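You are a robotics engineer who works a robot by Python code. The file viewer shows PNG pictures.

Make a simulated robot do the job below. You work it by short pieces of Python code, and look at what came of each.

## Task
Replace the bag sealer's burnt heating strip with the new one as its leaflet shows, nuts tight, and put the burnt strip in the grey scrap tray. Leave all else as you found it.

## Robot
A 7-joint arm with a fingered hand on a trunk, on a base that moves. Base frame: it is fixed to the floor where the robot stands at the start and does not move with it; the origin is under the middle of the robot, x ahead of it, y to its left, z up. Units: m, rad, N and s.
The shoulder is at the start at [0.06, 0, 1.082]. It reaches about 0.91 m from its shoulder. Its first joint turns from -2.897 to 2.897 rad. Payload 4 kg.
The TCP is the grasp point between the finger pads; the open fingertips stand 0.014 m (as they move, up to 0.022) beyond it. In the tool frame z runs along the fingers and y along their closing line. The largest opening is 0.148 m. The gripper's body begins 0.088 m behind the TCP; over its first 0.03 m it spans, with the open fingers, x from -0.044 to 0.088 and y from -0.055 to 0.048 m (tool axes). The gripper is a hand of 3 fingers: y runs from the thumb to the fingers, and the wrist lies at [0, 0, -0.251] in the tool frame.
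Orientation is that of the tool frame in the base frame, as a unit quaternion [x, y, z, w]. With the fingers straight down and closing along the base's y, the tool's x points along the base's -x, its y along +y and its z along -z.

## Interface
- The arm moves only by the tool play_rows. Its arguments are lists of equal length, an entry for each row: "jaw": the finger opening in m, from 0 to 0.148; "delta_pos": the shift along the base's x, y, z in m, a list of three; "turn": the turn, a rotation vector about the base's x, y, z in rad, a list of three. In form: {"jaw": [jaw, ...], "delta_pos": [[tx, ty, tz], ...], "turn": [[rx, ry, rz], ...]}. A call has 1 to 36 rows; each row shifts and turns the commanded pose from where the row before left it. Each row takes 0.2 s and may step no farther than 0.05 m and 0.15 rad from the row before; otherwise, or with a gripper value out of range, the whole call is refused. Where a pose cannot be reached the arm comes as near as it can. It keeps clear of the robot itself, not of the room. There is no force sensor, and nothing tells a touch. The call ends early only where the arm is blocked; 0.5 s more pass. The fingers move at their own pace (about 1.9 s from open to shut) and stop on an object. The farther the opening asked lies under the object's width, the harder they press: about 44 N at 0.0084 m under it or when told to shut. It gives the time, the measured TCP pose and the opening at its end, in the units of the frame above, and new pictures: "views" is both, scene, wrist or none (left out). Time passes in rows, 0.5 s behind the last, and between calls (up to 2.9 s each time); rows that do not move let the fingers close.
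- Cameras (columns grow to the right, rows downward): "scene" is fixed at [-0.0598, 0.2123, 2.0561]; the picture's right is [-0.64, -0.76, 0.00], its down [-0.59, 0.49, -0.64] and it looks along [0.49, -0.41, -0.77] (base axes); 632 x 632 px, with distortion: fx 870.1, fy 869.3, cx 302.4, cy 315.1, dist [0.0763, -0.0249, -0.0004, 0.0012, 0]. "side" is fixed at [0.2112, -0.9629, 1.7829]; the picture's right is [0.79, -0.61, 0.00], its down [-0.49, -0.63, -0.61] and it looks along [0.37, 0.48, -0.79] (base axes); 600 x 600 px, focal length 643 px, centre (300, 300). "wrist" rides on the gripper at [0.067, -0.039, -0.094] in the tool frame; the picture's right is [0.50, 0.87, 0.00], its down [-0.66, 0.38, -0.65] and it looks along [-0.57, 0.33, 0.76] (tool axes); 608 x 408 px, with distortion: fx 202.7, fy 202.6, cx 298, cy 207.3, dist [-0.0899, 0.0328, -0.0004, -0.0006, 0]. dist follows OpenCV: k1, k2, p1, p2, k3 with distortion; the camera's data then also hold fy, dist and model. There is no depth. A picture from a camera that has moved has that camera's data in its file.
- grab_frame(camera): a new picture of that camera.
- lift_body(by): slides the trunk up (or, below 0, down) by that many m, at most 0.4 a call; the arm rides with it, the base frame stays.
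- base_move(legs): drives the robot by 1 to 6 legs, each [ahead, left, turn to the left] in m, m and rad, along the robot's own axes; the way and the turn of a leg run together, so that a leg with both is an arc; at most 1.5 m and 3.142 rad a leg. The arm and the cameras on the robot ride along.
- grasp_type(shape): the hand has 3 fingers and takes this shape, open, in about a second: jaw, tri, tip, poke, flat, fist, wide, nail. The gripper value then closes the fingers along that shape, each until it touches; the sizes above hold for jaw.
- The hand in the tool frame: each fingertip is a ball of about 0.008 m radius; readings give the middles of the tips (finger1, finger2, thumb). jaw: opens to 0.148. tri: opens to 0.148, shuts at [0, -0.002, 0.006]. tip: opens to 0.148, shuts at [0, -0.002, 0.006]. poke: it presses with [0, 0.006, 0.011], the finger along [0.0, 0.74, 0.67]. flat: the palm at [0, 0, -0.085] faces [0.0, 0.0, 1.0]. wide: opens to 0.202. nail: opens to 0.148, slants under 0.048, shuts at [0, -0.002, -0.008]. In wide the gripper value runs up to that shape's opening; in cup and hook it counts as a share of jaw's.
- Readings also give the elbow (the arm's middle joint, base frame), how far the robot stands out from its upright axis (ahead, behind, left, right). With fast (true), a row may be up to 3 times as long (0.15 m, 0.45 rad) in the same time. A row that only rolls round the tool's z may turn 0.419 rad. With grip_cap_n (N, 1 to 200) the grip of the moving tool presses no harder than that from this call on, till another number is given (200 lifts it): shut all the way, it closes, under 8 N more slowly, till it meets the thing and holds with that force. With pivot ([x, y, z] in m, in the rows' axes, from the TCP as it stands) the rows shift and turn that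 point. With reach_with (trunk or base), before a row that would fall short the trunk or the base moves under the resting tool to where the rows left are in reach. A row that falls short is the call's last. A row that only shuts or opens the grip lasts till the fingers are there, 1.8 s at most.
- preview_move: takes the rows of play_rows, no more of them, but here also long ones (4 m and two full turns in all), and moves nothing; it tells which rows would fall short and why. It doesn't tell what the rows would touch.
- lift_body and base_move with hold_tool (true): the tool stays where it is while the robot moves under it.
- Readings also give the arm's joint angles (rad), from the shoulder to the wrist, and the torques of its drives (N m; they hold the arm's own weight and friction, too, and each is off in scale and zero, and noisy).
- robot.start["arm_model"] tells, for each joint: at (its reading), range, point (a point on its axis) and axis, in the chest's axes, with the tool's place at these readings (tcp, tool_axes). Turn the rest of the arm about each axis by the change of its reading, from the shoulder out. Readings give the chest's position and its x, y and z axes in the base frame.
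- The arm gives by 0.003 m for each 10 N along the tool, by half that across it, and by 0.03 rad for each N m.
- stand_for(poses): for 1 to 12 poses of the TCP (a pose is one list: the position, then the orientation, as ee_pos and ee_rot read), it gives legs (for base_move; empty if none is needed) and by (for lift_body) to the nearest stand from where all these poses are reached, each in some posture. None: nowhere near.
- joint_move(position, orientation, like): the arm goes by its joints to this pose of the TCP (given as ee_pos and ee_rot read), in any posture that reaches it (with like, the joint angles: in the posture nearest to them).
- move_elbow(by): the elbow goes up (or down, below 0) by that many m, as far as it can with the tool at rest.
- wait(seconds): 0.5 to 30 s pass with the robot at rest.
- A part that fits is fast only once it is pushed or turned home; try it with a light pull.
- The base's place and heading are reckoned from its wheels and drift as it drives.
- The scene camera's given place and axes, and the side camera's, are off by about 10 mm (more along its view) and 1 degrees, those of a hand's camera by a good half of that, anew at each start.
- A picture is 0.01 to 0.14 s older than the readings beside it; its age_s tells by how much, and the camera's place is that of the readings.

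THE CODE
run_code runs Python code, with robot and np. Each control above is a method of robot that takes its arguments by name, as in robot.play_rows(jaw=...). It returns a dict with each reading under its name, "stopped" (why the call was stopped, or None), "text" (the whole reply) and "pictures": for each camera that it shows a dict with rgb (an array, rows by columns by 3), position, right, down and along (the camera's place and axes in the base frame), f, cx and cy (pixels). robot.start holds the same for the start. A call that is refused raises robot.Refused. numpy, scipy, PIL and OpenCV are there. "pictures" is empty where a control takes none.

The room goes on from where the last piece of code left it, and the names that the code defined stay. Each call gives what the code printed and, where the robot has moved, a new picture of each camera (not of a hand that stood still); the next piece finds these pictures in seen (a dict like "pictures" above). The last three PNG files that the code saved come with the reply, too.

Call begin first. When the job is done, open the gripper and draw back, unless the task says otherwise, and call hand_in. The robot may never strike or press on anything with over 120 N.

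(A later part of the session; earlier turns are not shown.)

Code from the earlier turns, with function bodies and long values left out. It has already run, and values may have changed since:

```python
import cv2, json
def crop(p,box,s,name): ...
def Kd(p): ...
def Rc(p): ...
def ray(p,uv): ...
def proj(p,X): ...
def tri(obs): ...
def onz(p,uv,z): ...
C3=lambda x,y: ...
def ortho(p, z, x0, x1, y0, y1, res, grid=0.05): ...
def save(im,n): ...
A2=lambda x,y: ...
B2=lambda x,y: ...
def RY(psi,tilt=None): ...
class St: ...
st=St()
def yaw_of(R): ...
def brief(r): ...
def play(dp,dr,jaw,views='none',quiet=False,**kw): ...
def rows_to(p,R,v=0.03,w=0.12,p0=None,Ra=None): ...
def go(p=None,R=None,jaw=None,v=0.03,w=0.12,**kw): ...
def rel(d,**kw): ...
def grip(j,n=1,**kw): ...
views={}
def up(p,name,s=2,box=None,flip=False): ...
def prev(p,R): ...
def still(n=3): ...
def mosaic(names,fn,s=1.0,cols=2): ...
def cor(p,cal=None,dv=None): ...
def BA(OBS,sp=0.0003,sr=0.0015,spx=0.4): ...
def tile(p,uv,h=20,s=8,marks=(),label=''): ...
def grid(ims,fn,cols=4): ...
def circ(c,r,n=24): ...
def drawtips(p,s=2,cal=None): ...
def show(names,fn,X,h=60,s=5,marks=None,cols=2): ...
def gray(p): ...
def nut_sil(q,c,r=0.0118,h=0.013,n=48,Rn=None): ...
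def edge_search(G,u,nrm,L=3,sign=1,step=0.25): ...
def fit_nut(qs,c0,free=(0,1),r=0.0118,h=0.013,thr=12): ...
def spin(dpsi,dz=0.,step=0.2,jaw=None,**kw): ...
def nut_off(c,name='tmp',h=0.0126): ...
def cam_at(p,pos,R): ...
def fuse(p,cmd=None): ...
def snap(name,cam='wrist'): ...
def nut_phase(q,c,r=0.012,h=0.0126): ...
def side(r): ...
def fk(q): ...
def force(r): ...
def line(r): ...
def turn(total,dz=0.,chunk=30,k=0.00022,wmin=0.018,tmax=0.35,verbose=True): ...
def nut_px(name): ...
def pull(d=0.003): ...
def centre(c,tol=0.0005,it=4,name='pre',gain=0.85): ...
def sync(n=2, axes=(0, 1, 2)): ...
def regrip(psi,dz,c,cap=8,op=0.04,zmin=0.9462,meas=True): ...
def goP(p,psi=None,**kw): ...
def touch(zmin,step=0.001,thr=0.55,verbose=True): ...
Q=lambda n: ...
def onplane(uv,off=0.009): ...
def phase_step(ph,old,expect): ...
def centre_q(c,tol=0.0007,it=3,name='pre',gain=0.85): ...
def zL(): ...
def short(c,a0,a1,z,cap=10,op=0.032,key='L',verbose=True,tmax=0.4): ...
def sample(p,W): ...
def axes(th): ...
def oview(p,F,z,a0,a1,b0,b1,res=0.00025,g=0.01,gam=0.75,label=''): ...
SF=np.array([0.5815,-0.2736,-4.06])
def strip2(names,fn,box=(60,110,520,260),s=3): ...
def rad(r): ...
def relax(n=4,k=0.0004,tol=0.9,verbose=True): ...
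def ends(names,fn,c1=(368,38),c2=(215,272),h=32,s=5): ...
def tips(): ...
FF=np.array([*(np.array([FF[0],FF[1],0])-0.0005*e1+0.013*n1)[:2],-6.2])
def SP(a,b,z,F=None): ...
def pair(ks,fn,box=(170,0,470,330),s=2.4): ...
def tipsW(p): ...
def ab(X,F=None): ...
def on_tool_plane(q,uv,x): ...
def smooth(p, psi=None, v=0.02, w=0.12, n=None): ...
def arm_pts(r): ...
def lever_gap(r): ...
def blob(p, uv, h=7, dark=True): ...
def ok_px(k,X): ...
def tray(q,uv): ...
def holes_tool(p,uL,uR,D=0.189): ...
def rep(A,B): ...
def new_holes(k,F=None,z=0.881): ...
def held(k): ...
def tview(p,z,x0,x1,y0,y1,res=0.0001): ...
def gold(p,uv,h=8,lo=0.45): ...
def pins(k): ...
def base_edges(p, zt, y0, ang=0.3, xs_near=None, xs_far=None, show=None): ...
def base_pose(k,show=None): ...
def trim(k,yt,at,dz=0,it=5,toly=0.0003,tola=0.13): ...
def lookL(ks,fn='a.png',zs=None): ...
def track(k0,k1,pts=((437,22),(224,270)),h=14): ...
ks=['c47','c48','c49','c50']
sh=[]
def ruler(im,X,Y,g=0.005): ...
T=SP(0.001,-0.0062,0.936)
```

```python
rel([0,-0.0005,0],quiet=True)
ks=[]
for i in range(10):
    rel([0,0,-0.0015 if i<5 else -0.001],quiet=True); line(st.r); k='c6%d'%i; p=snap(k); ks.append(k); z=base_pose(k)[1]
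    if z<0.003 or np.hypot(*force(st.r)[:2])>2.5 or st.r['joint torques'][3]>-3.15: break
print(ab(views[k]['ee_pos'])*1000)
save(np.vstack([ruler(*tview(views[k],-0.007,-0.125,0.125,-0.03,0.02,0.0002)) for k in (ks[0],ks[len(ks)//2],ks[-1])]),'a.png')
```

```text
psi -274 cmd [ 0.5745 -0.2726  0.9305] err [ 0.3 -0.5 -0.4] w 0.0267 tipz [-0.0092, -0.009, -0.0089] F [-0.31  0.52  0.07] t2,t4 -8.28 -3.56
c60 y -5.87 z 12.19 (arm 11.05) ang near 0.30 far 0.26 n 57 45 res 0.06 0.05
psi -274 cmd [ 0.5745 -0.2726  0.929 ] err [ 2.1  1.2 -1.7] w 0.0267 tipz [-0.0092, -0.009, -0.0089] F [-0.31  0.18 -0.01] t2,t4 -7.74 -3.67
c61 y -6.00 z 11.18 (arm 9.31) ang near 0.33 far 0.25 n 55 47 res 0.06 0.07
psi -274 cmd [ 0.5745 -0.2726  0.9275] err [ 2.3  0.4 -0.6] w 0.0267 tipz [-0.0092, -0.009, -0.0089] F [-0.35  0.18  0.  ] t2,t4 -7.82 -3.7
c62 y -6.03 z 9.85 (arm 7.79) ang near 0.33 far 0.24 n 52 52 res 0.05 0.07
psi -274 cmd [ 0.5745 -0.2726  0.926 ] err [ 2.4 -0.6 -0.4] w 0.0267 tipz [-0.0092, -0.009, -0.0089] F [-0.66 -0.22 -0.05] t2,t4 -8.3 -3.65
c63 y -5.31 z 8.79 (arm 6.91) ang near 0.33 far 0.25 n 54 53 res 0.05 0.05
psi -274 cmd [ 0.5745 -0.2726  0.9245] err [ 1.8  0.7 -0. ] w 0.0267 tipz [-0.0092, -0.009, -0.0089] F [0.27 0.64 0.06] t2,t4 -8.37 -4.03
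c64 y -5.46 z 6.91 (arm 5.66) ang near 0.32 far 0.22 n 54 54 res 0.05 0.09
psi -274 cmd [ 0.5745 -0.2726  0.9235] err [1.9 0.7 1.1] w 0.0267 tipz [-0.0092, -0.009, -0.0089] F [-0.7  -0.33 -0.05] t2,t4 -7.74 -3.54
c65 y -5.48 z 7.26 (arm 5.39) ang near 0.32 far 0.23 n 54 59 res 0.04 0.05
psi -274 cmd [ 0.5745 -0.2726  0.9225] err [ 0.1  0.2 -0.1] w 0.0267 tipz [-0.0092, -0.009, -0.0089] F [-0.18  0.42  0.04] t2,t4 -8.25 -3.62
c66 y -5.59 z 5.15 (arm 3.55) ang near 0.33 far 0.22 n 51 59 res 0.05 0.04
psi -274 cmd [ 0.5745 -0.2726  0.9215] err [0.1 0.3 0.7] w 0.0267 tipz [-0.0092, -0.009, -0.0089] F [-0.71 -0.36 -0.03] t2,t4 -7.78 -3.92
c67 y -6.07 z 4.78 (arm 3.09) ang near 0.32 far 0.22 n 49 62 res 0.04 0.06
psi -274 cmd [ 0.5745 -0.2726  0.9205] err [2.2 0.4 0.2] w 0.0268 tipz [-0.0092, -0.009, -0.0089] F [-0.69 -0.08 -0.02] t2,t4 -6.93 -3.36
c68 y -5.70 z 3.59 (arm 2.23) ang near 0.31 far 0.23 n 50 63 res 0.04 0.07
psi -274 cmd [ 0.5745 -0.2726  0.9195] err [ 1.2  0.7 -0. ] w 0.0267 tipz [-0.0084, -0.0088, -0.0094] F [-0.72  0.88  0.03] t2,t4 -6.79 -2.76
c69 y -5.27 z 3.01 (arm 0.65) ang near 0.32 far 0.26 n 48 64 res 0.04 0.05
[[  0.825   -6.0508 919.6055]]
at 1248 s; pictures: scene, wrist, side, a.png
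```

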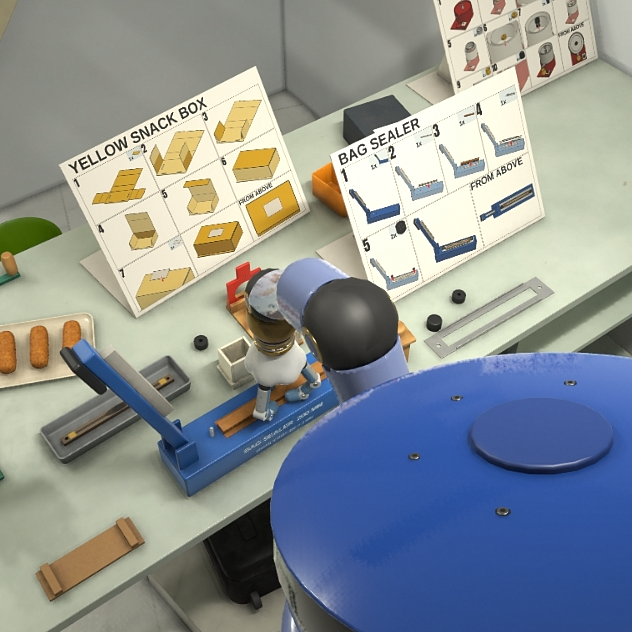

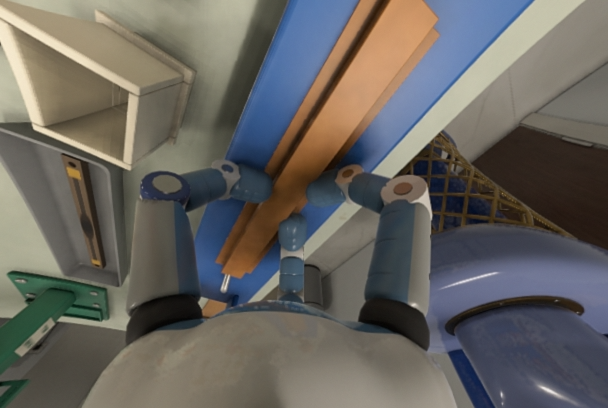

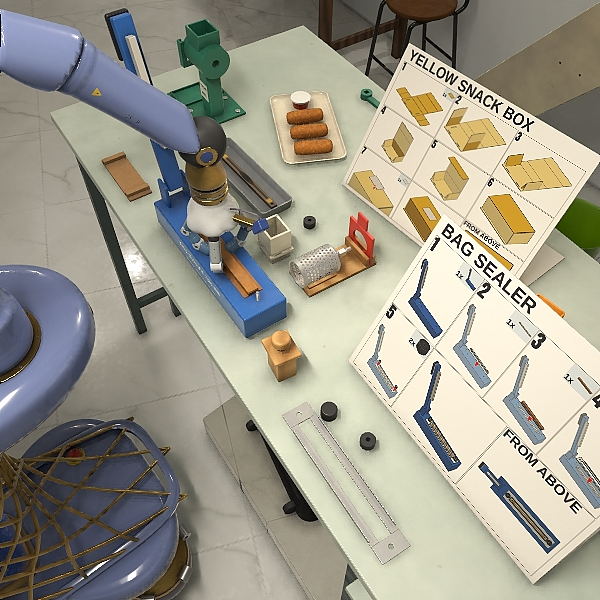

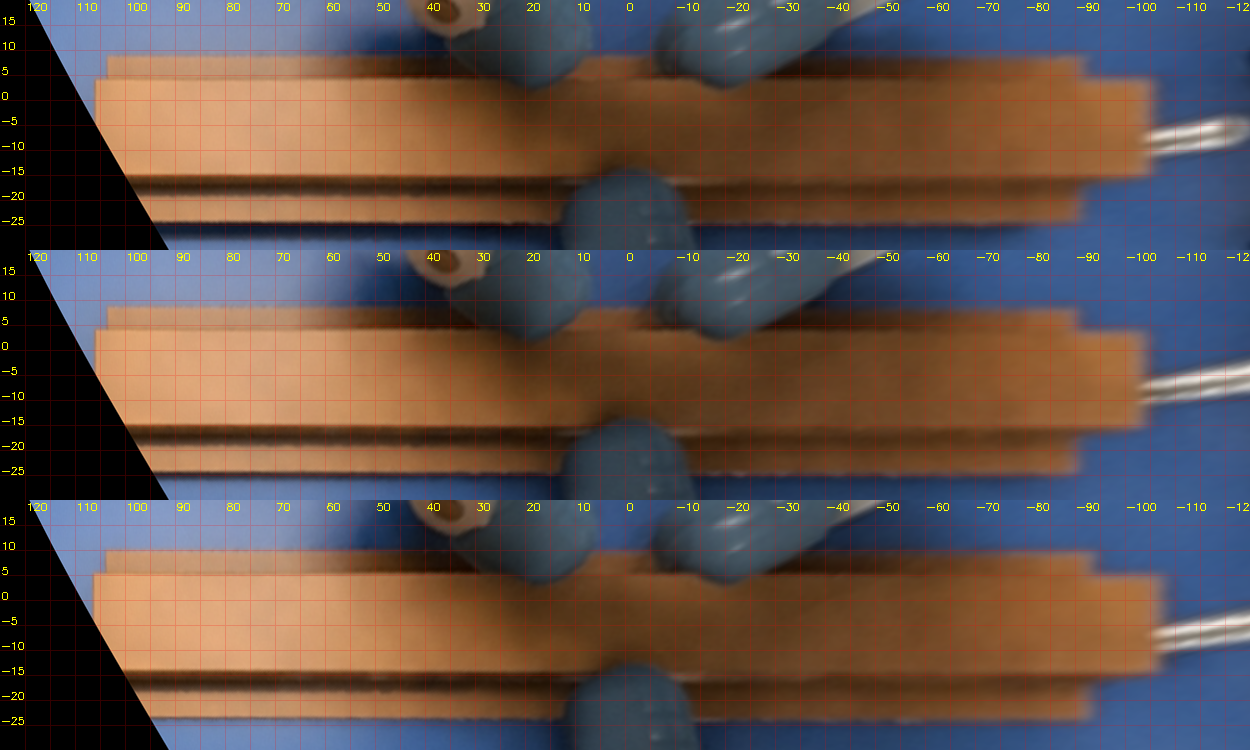

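```python
rel([0,0,0.0008],quiet=True); line(st.r)
grip(0.047,1,quiet=True); still(2); line(st.r); tips(); snap('c70')
rel([0,0,0.004],v=0.002,quiet=True); rel([0,0,0.014],v=0.005,quiet=True); snap('c71')
smooth(SP(-0.038,-0.036,0.945),v=0.02); sync(1); snap('c72')
smooth(SP(0.0,0.0,0.96),v=0.02); spin(180,step=0.3)
smooth(SP(0.038,0.036,0.945),v=0.02); sync(1); snap('c73')
save(np.vstack([oview(cor(views[k]),SF,0.929,-0.14,0.14,-0.025,0.025,0.00022,label=k) for k in ('c70','c72','c73','f1')]),'b.png')
save(np.hstack([oview(cor(views['c73']),SF,0.929,0.09,0.135,-0.025,0.025,0.00008,g=0.005,label='c73'),oview(cor(views['c72']),SF,0.929,-0.135,-0.09,-0.025,0.025,0.00008,g=0.005,label='c72')]),'a.png')
```

```text
psi -274 cmd [ 0.5745 -0.2726  0.9203] err [ 1.1  0.8 -0.5] w 0.0262 tipz [-0.0084, -0.0088, -0.0094] F [-0.35  0.41  0.05] t2,t4 -7.03 -3.23
psi -274 cmd [ 0.5745 -0.2726  0.9203] err [1.1 0.9 1.2] w 0.0497 tipz [-0.0066, -0.0068, -0.0078] F [-1.71  0.44 -0.04] t2,t4 -5.65 -2.45
    tips [[27.8, 14.6, -6.6], [-27.4, 15.8, -6.8], [-0.3, -31.6, -7.8]]
at 1260 s; pictures: scene, wrist, side, b.png, a.png
```

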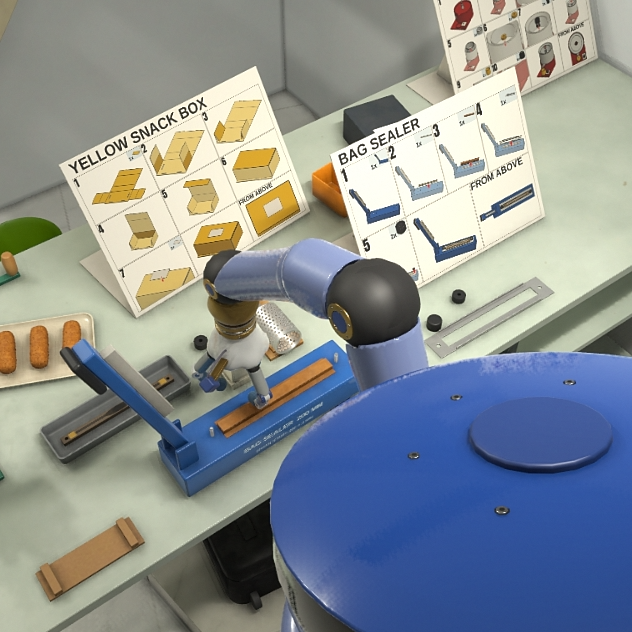

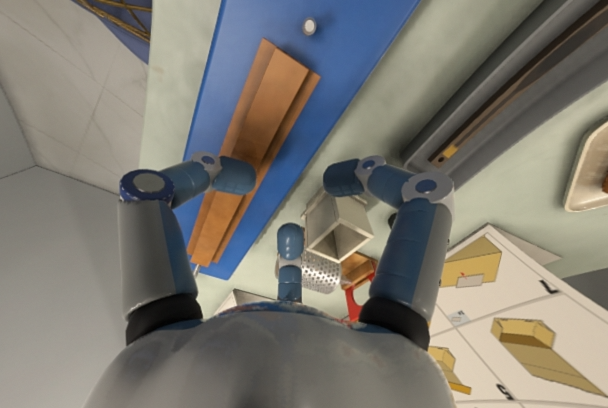

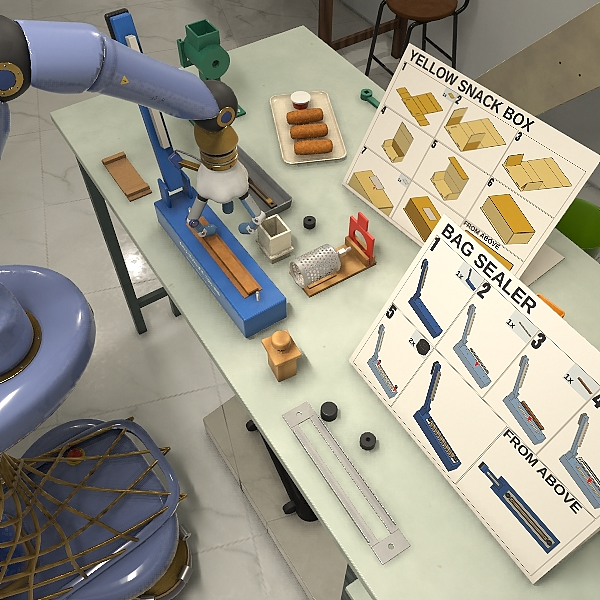

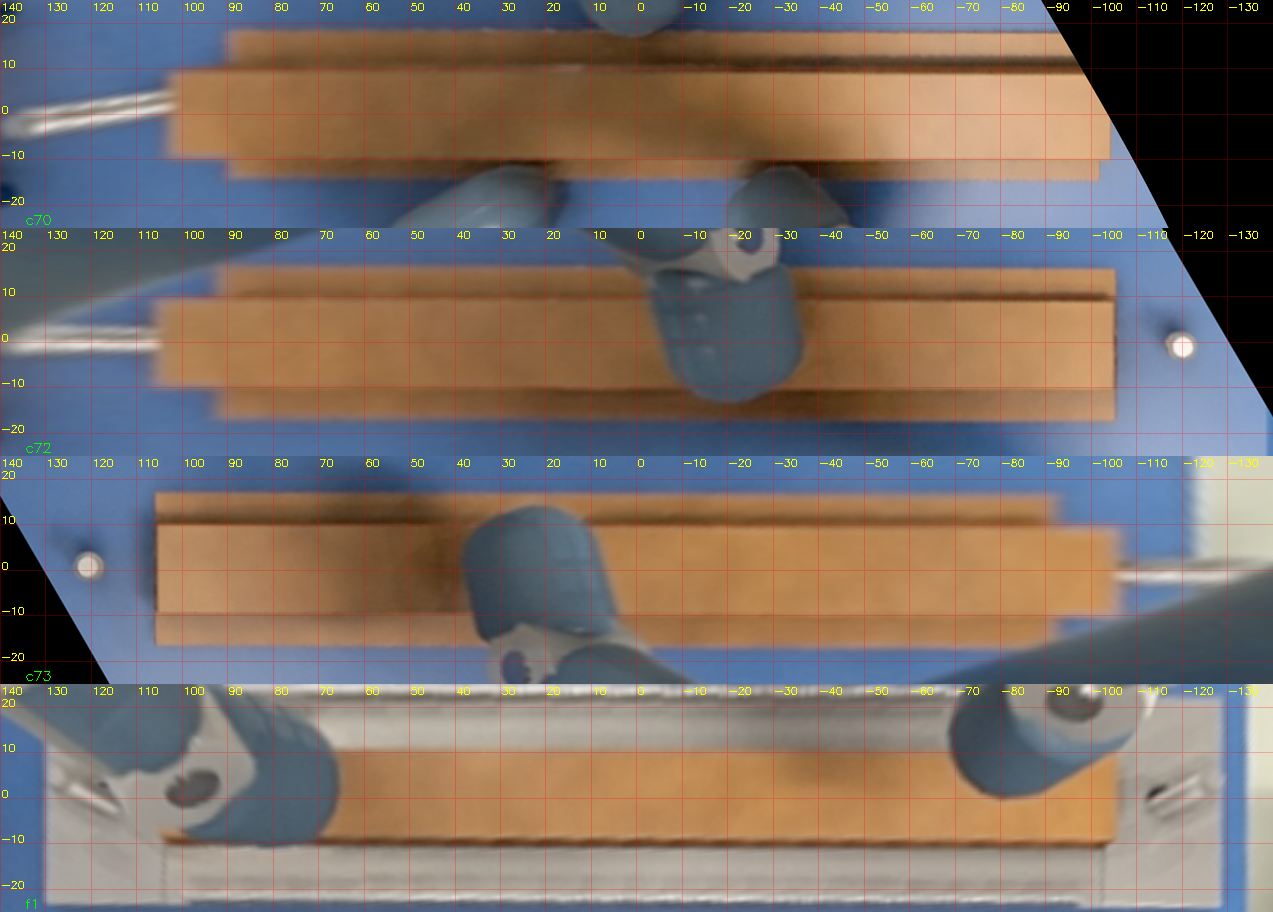

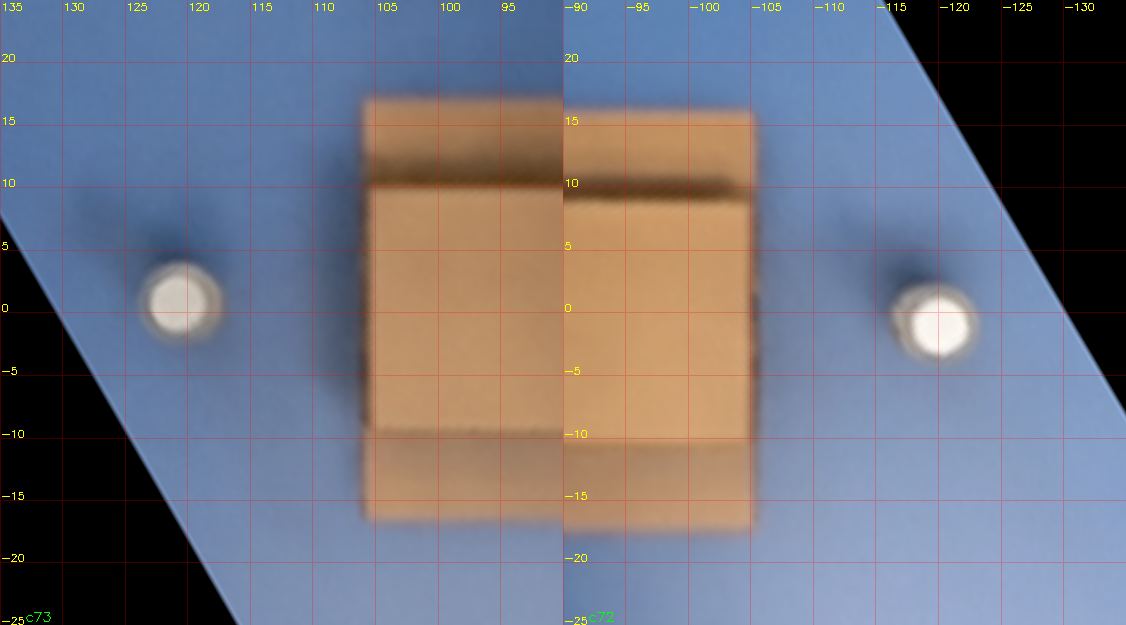

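```python
smooth(SP(0.0,0.0,0.985),v=0.02)
res=[]
for w_ in (0.052,0.056,0.060,0.064,0.070,0.080):
    grip(w_,1,quiet=True,grip_cap_n=20); still(2); print(w_,st.r['grip_width'],end=''); tips(); snap('nl%d'%round(w_*1000))
grip(0.060,1,quiet=True); still(2); print('closing 0.060',end=''); tips()
grid([tile(views[k],(200,175),70,2,label=k) for k in ('nl48','nl52','nl56','nl60','nl64','nl70','nl80','fv0')],'a.png',4)
```

```text
0.052 0.0507    tips [[29.9, 16.9, -5.6], [-28.2, 16.1, -6.3], [-0.4, -33.5, -5.4]]
0.056 0.0556    tips [[31.0, 17.9, -3.9], [-30.9, 18.0, -2.9], [-0.1, -36.0, -3.0]]
0.06 0.0589    tips [[32.8, 19.3, -1.0], [-32.8, 19.2, -1.0], [0.7, -37.9, -0.9]]
0.064 0.0619    tips [[34.5, 20.2, 0.6], [-35.4, 20.5, 0.8], [-0.7, -40.2, 1.4]]
0.07 0.0705    tips [[36.8, 21.2, 4.8], [-37.1, 20.8, 4.9], [-0.5, -42.3, 4.7]]
0.08 0.0798    tips [[42.2, 24.1, 5.6], [-41.9, 23.9, 5.9], [-0.5, -47.9, 5.8]]
closing 0.060    tips [[33.9, 18.9, -0.6], [-33.0, 18.9, -1.2], [0.1, -37.5, -1.6]]
at 1270 s; pictures: scene, wrist, side, a.png
```

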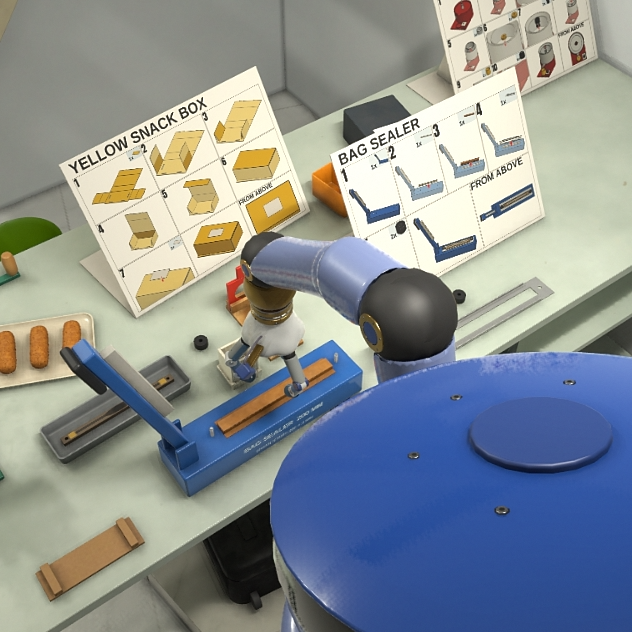

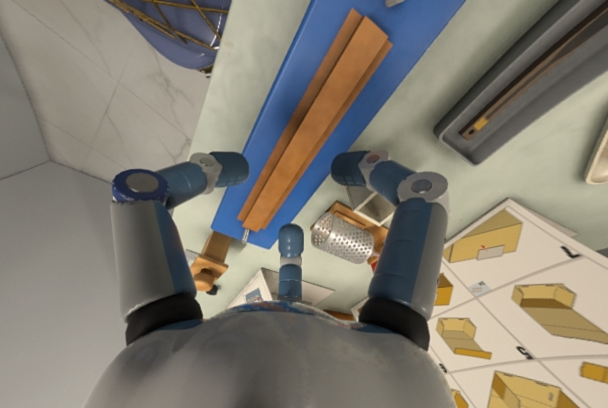

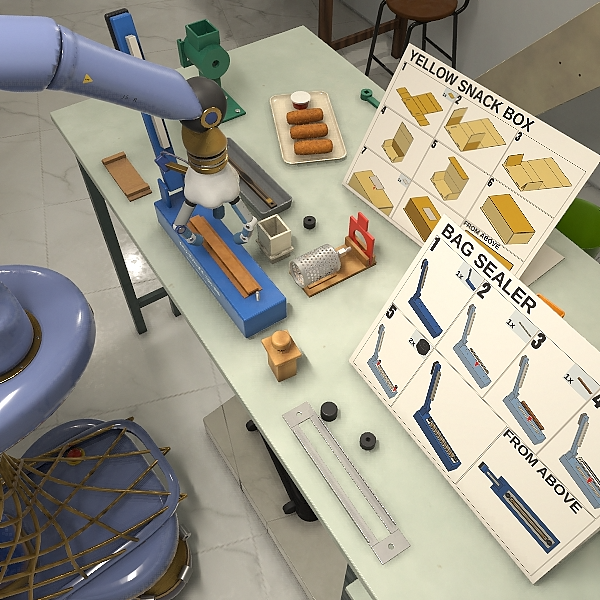

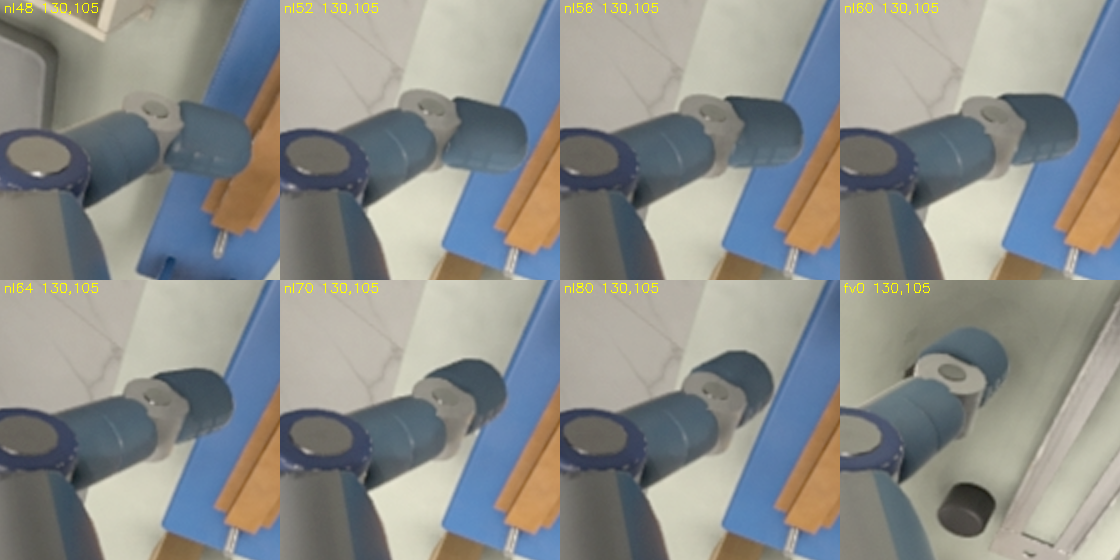

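```python
grip(0.028,1,quiet=True,grip_cap_n=20)
smooth([0.55,-0.50,0.99],-96.2,v=0.035)
smooth(SP(0.0,-0.012,0.97,FF),v=0.035)
smooth(SP(0.035,0.0,0.90,FF),v=0.02); print(sync(2)); snap('g1')
smooth(SP(0.008,-0.014,0.885,FF),v=0.015); print(sync(2)); snap('g2'); line(st.r); print(st.r['joint angles'])
save(np.vstack([oview(cor(views[k]),FF,0.863,-0.15,0.15,-0.035,0.055,0.00025,label=k) for k in ('g1','g2')]),'b.png')
```

```text
[-0.0002  0.0005 -0.0005]
[-0.0007 -0.0015  0.0007]
psi -96 cmd [ 0.4872 -0.6912  0.8857] err [ 0.6 -0.3 -0.4] w 0.0286 tipz [-0.008, -0.0082, -0.0085] F [-0.12 -0.03 -0.01] t2,t4 -12.61 -4.68
[1.011, 0.878, -0.012, 1.227, 0.01, 1.042, -0.913]
at 1280 s; pictures: scene, wrist, side, b.png
```

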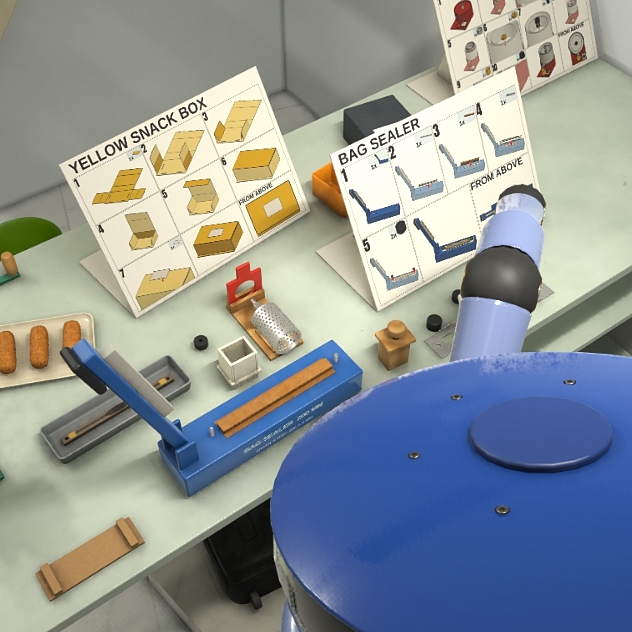

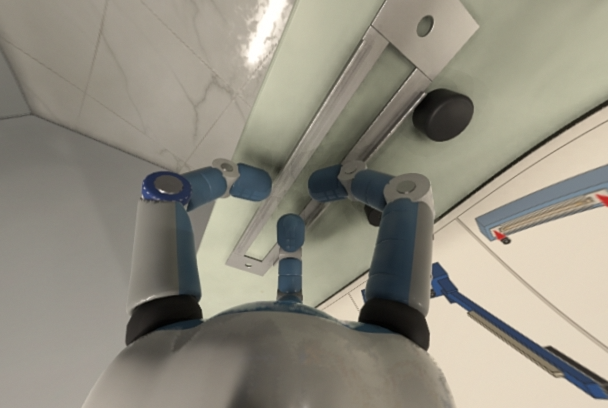

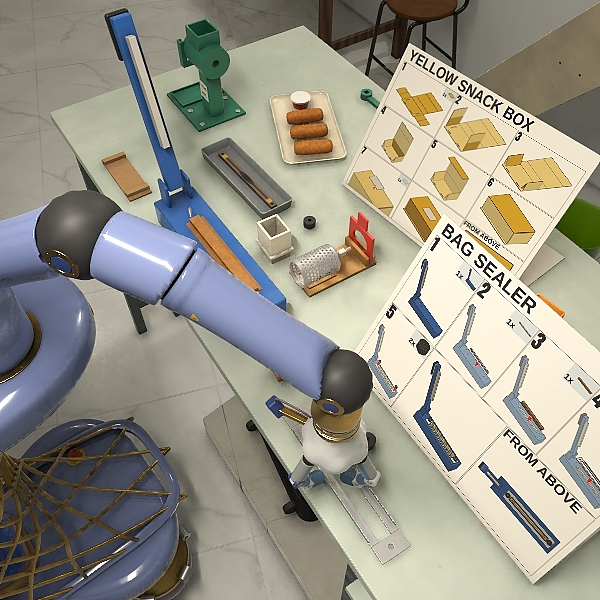

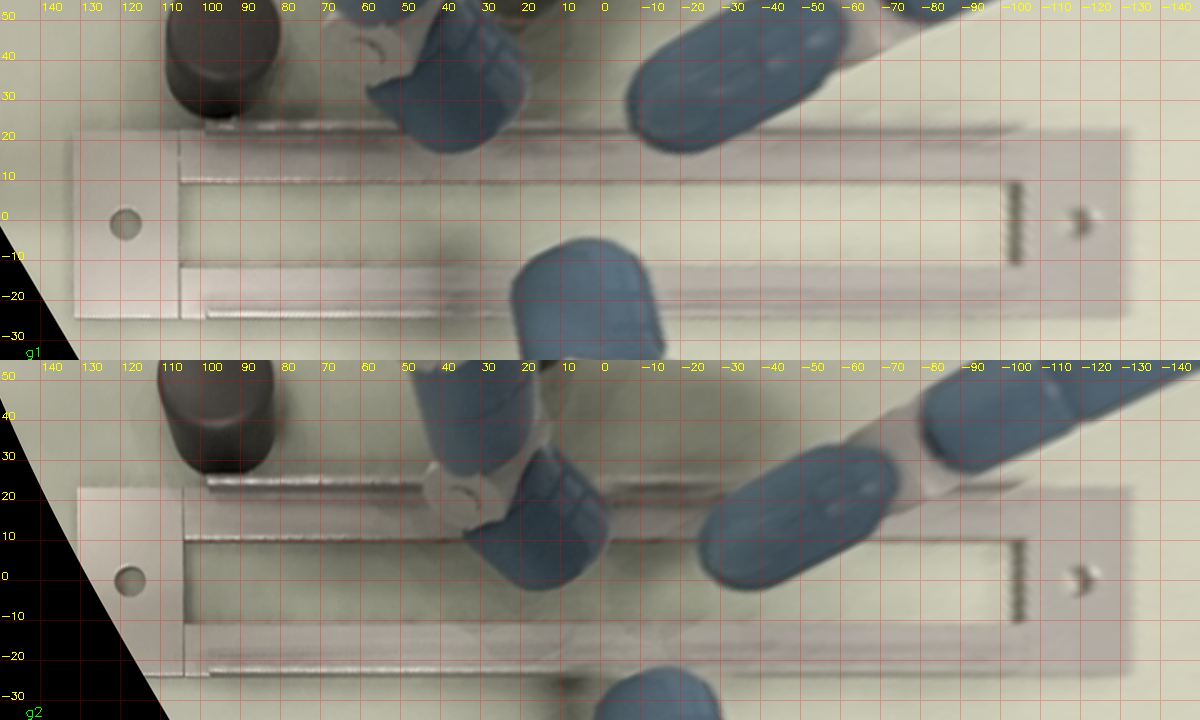

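```python
grip(0.028,1,quiet=True,grip_cap_n=5)
T=SP(0.004,-0.0005-0.0125,0.872,FF); go(T,v=0.005,quiet=True); print(sync(2)); go(T,quiet=True)
rel([0,0,-0.004],v=0.002,quiet=True); line(st.r); tips()
print(touch(0.857,step=0.001,thr=0.45)); tips(); p=snap('g3'); print((ab(tipsW(p),FF)*1000).round(1))
save(np.vstack([oview(cor(views[k]),FF,0.863,-0.15,0.15,-0.045,0.045,0.00025,label=k) for k in ('g3',)]),'b.png'); pair(['g3'],'a.png',box=(200,90,420,290),s=4)
```

```text
[ 0.0009  0.0009 -0.0015]
psi -96 cmd [ 0.4885 -0.6938  0.868 ] err [-0.2 -0.5  0.7] w 0.0286 tipz [-0.008, -0.0082, -0.0085] F [-0.12  0.15 -0.01] t2,t4 -13.24 -4.11
    tips [[19.2, 10.6, -8.0], [-18.7, 11.4, -8.2], [0.4, -21.8, -8.5]]
psi -96 cmd [ 0.4885 -0.6938  0.867 ] err [ 0.6 -0.2  0.6] w 0.0286 tipz [-0.008, -0.0082, -0.0085] F [-0.1   0.03 -0.01] t2,t4 -12.63 -4.42
psi -96 cmd [ 0.4885 -0.6938  0.866 ] err [-0.6  1.   0. ] w 0.0286 tipz [-0.008, -0.0082, -0.0085] F [-0.1   0.12 -0.01] t2,t4 -12.97 -4.39
psi -96 cmd [ 0.4885 -0.6938  0.865 ] err [-0.7 -1.5  0.9] w 0.0286 tipz [-0.008, -0.0082, -0.0085] F [-0.02 -0.24 -0.02] t2,t4 -12.88 -4.51
psi -96 cmd [ 0.4885 -0.6938  0.864 ] err [-0.6 -0.3  0.9] w 0.0286 tipz [-0.008, -0.0082, -0.0085] F [-0.02  0.12 -0.  ] t2,t4 -13.0 -4.37
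psi -96 cmd [ 0.4885 -0.6938  0.863 ] err [ 0.6 -0.8  0.7] w 0.0286 tipz [-0.008, -0.0082, -0.0085] F [-0.04  0.16 -0.  ] t2,t4 -13.07 -4.41
psi -96 cmd [ 0.4885 -0.6938  0.862 ] err [-0.6 -1.6  1.3] w 0.0286 tipz [-0.008, -0.0082, -0.0085] F [-0.04  0.11  0.01] t2,t4 -13.07 -4.52
psi -96 cmd [ 0.4885 -0.6938  0.861 ] err [-0.  -1.6  0. ] w 0.0286 tipz [-0.008, -0.0082, -0.0085] F [-0.06  0.1  -0.  ] t2,t4 -13.02 -4.34
psi -96 cmd [ 0.4885 -0.6938  0.86  ] err [-0.  -0.4 -0.2] w 0.0286 tipz [-0.008, -0.0082, -0.0085] F [ 0.04 -0.07  0.  ] t2,t4 -13.0 -4.11
psi -96 cmd [ 0.4885 -0.6938  0.859 ] err [-0.  -0.4  0.9] w 0.0286 tipz [-0.008, -0.0082, -0.0085] F [ 0.06 -0.05  0.01] t2,t4 -12.96 -4.19
psi -96 cmd [ 0.4885 -0.6938  0.858 ] err [-0.  -0.5  1.7] w 0.0286 tipz [-0.008, -0.0082, -0.0085] F [-0.22  0.27 -0.02] t2,t4 -11.96 -3.85
True
    tips [[19.2, 10.6, -8.0], [-18.7, 11.4, -8.2], [0.4, -21.8, -8.5]]
[[ 22.5  -2.7 867.3]
 [-15.4  -1.9 867.3]
 [  3.8 -35.1 867.7]]
at 1288 s; pictures: scene, wrist, side, b.png, a.png
```

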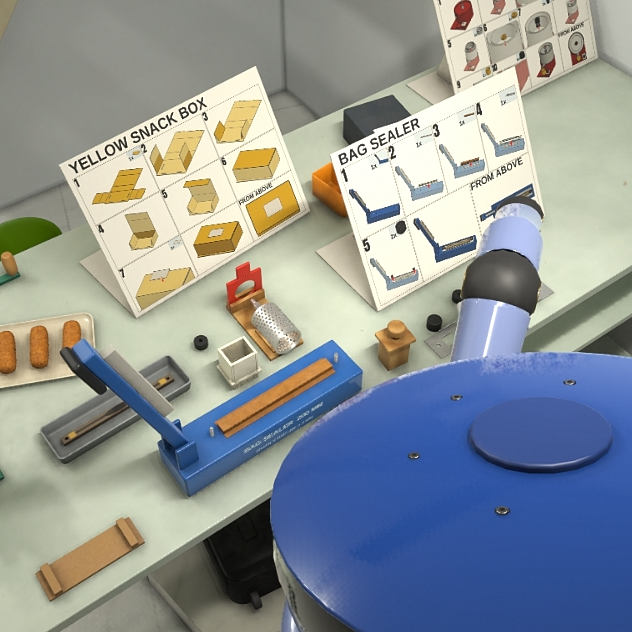

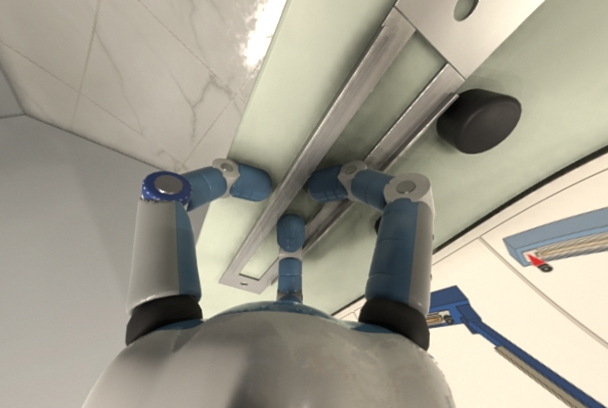

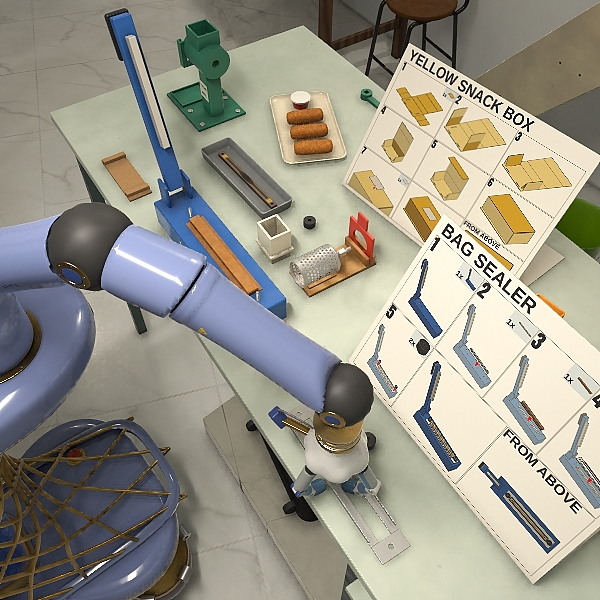

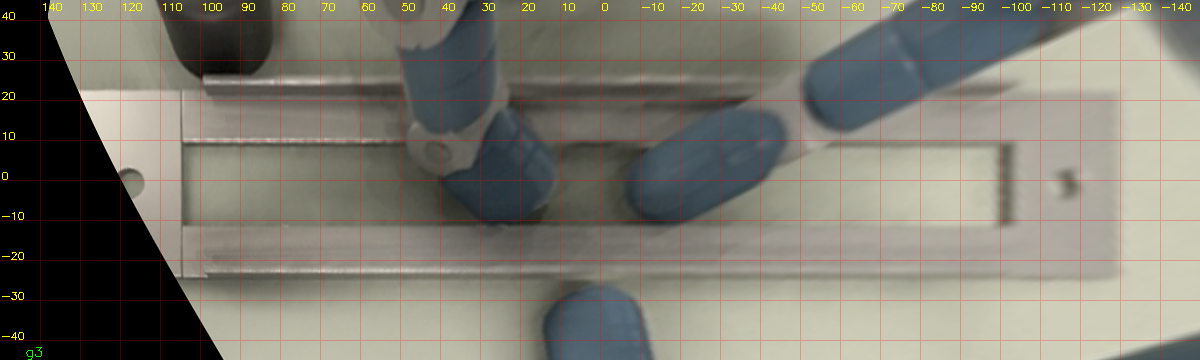

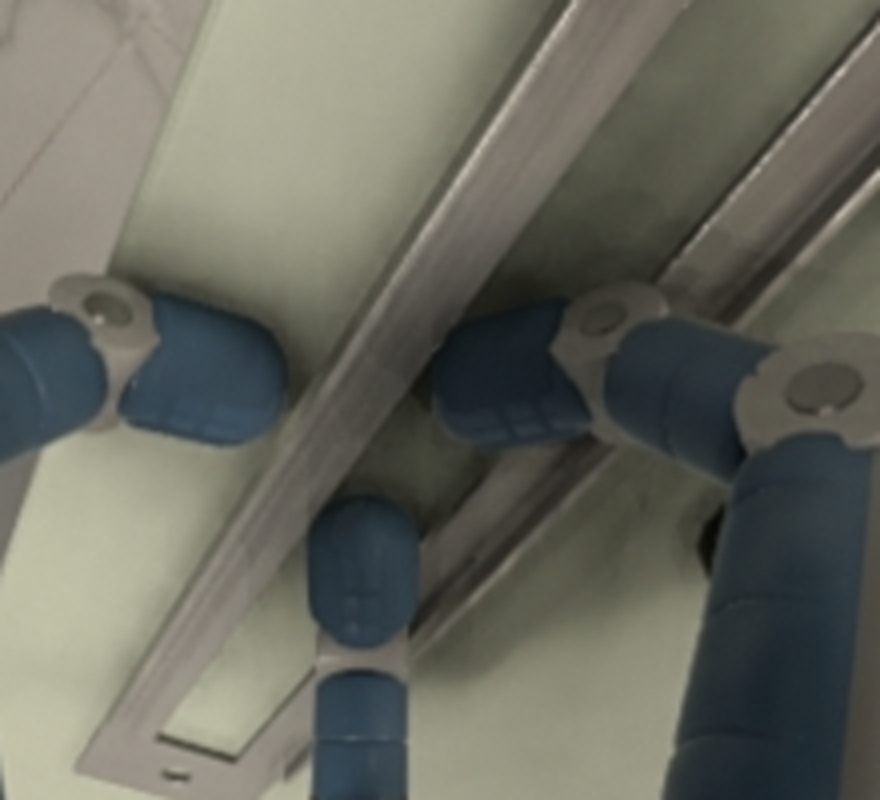

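```python
e_,n_=axes(FF[2])
rel([0,0,0.0008],quiet=True)
rel(0.003*e_-0.0055*n_,v=0.002,quiet=True); line(st.r); tips(); snap('g4')
rel([0,0,-0.0006],quiet=True); line(st.r)
grip(0.008,1,quiet=True,grip_cap_n=6); line(st.r); tips()
for i in range(3):
    still(4); line(st.r); tips()
p=snap('g5'); print((ab(tipsW(p),FF)*1000).round(1))
save(np.vstack([oview(cor(views[k]),FF,0.8605,-0.15,0.15,-0.045,0.045,0.00025,label=k) for k in ('g3','g4','g5')]),'b.png'); pair(['g4','g5'],'a.png',box=(200,90,420,300),s=3)
```

```text
psi -96 cmd [ 0.4834 -0.6902  0.8588] err [ 0.6 -1.1  1.1] w 0.0287 tipz [-0.008, -0.0082, -0.0079] F [ 0.9  -0.18  0.01] t2,t4 -12.43 -3.72
    tips [[19.2, 10.6, -8.0], [-18.7, 11.4, -8.2], [0.1, -22.4, -7.9]]
psi -96 cmd [ 0.4834 -0.6902  0.8582] err [ 0.2 -0.9  1.7] w 0.0289 tipz [-0.008, -0.0082, -0.0079] F [ 1.23 -0.72  0.01] t2,t4 -11.83 -3.0
psi -96 cmd [ 0.4834 -0.6902  0.8582] err [-0.4 -0.5  0.6] w 0.0207 tipz [-0.0098, -0.0095, -0.0097] F [ 0.15 -0.45 -0.04] t2,t4 -12.62 -4.38
    tips [[12.9, 7.3, -9.8], [-12.8, 8.3, -9.5], [-0.2, -17.6, -9.7]]
psi -96 cmd [ 0.4834 -0.6902  0.8582] err [-0.5 -0.6  1.1] w 0.0181 tipz [-0.0102, -0.0095, -0.0089] F [ 0.04 -0.29  0.01] t2,t4 -12.63 -4.16
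    tips [[12.5, 7.9, -10.2], [-12.0, 8.6, -9.5], [0.3, -17.5, -8.9]]
psi -96 cmd [ 0.4834 -0.6902  0.8582] err [-0.3 -0.1  0.7] w 0.0178 tipz [-0.009, -0.0095, -0.0089] F [ 0.33 -0.89 -0.03] t2,t4 -12.39 -4.19
    tips [[11.5, 8.6, -9.0], [-12.0, 8.6, -9.5], [0.3, -17.5, -8.9]]
psi -96 cmd [ 0.4834 -0.6902  0.8582] err [-0.3 -0.1  0.7] w 0.0179 tipz [-0.009, -0.0095, -0.0089] F [ 0.56 -0.39  0.  ] t2,t4 -12.46 -3.93
    tips [[11.5, 8.6, -9.0], [-12.0, 8.6, -9.5], [0.3, -17.5, -8.9]]
[[ 18.2 -10.1 867.7]
 [ -5.3 -10.1 868.2]
 [  7.  -36.2 867.6]]
at 1293 s; pictures: scene, wrist, side, b.png, a.png
```

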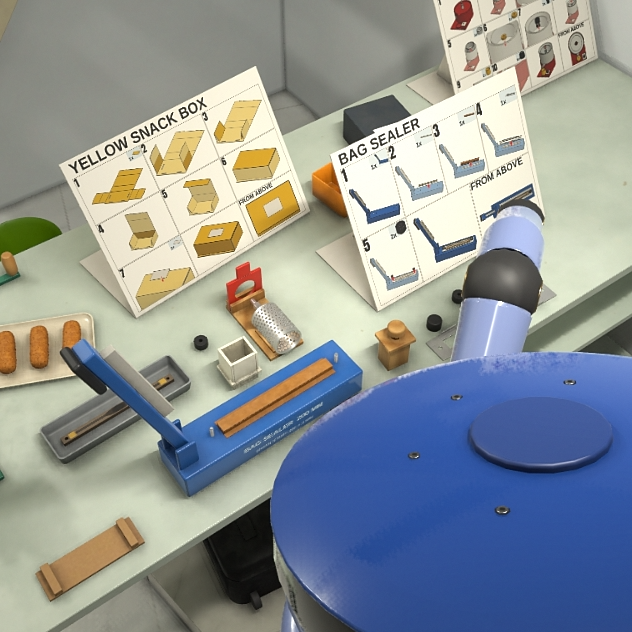

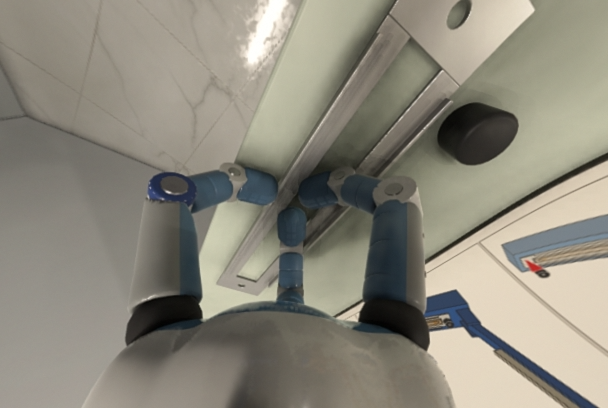

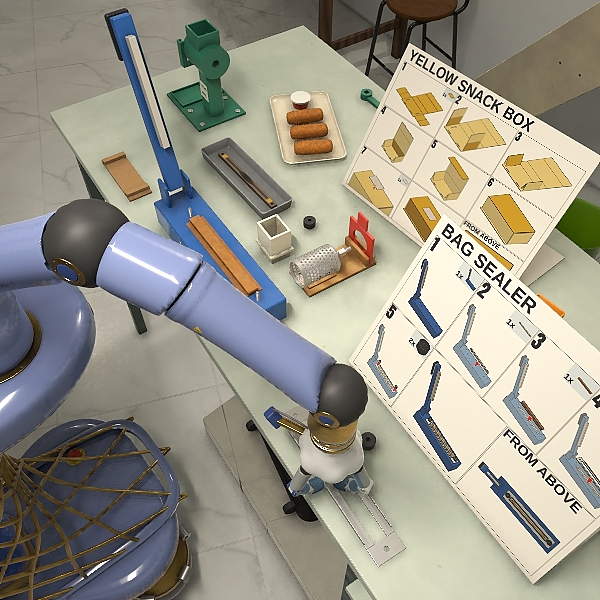

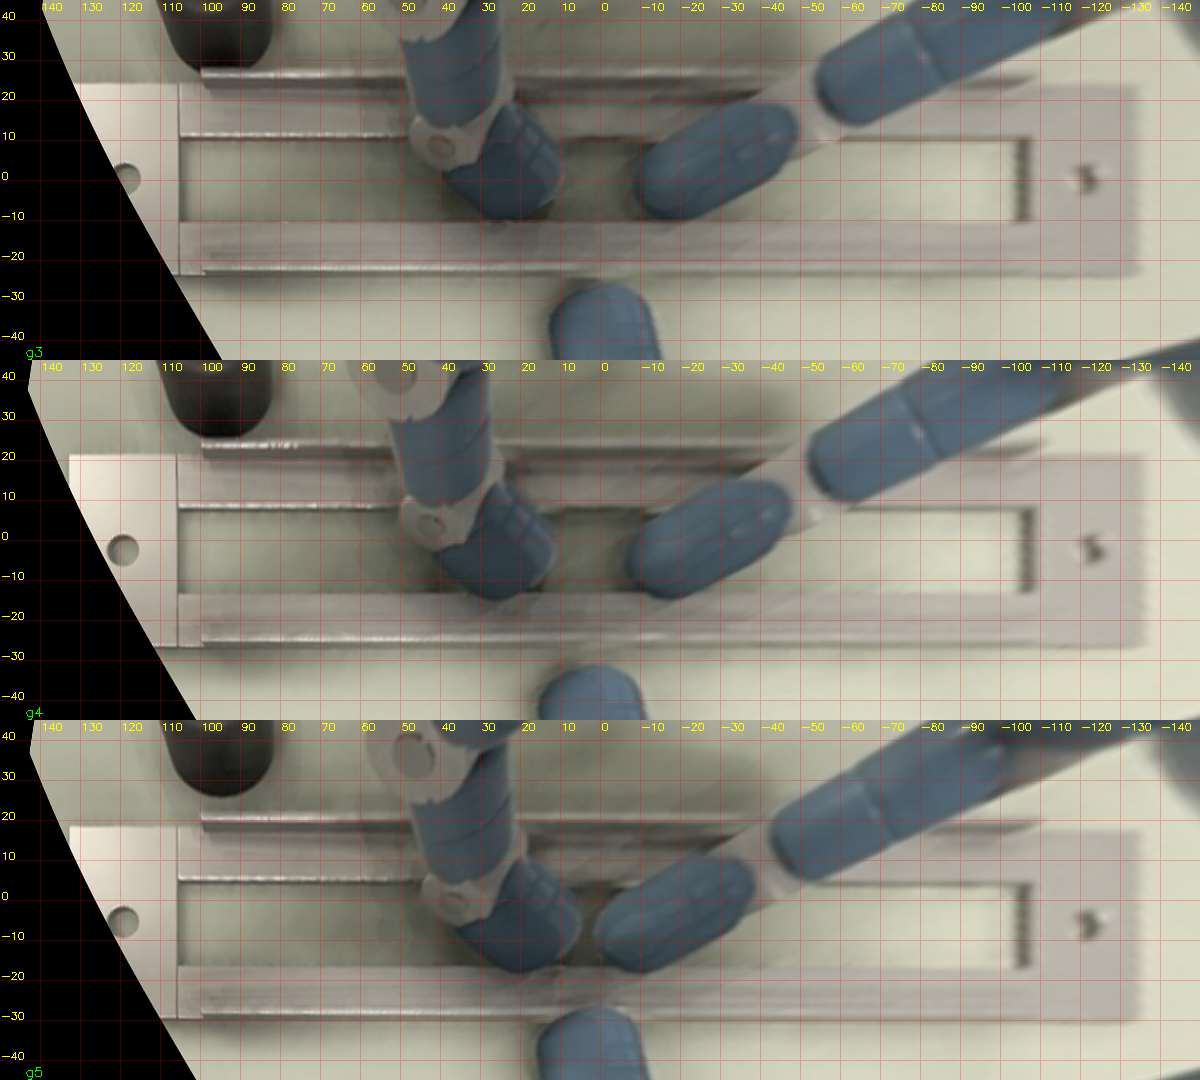

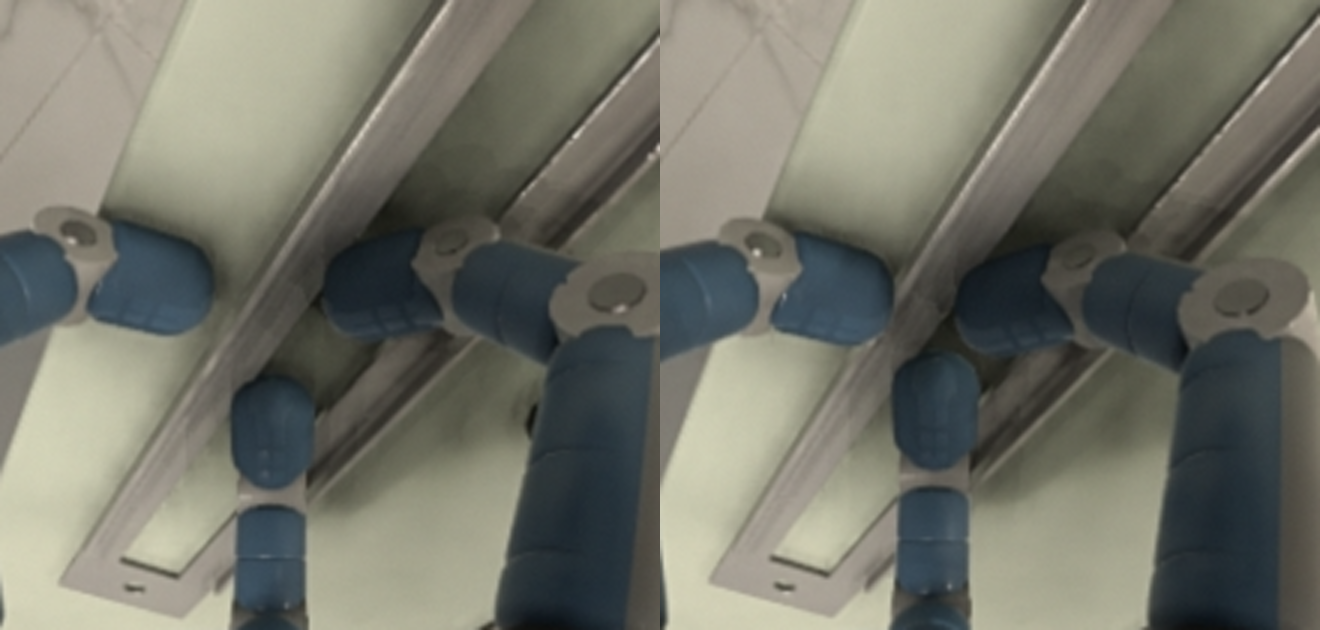

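```python
ks=['g5']
for i,dz in enumerate((0.002,0.002,0.003)):
    rel([0,0,dz],v=0.002,quiet=True); line(st.r); tips(); snap('g%d'%(6+i)); ks.append('g%d'%(6+i))
save(np.vstack([ruler(*tview(views[k],-0.001,-0.15,0.135,-0.015,0.045,0.00025),g=0.01) for k in ks]),'b.png')
grid([tile(views[k],(470,45),50,3,label=k) for k in ks]+[tile(views[k],(245,275),30,5,label=k) for k in ks],'a.png',4)
```

```text
psi -96 cmd [ 0.4834 -0.6902  0.8602] err [ 0.1 -0.1  0.4] w 0.0178 tipz [-0.009, -0.0095, -0.0089] F [ 0.62 -0.26  0.01] t2,t4 -13.12 -4.23
    tips [[11.5, 8.6, -9.0], [-12.0, 8.6, -9.5], [0.3, -17.5, -8.9]]
psi -96 cmd [ 0.4834 -0.6902  0.8622] err [-1.  -0.4 -0.9] w 0.0175 tipz [-0.0081, -0.0095, -0.0089] F [ 0.44 -0.15 -0.01] t2,t4 -12.91 -4.22
    tips [[13.3, 7.6, -8.1], [-12.0, 8.6, -9.5], [0.3, -17.5, -8.9]]
psi -96 cmd [ 0.4834 -0.6902  0.8652] err [-0.2  0.2  0.1] w 0.0173 tipz [-0.0107, -0.0105, -0.0089] F [ 0.11 -0.21 -0.04] t2,t4 -13.02 -4.64
    tips [[11.2, 8.0, -10.7], [-11.2, 9.8, -10.5], [0.3, -17.5, -8.9]]
at 1295 s; pictures: scene, wrist, side, b.png, a.png
```

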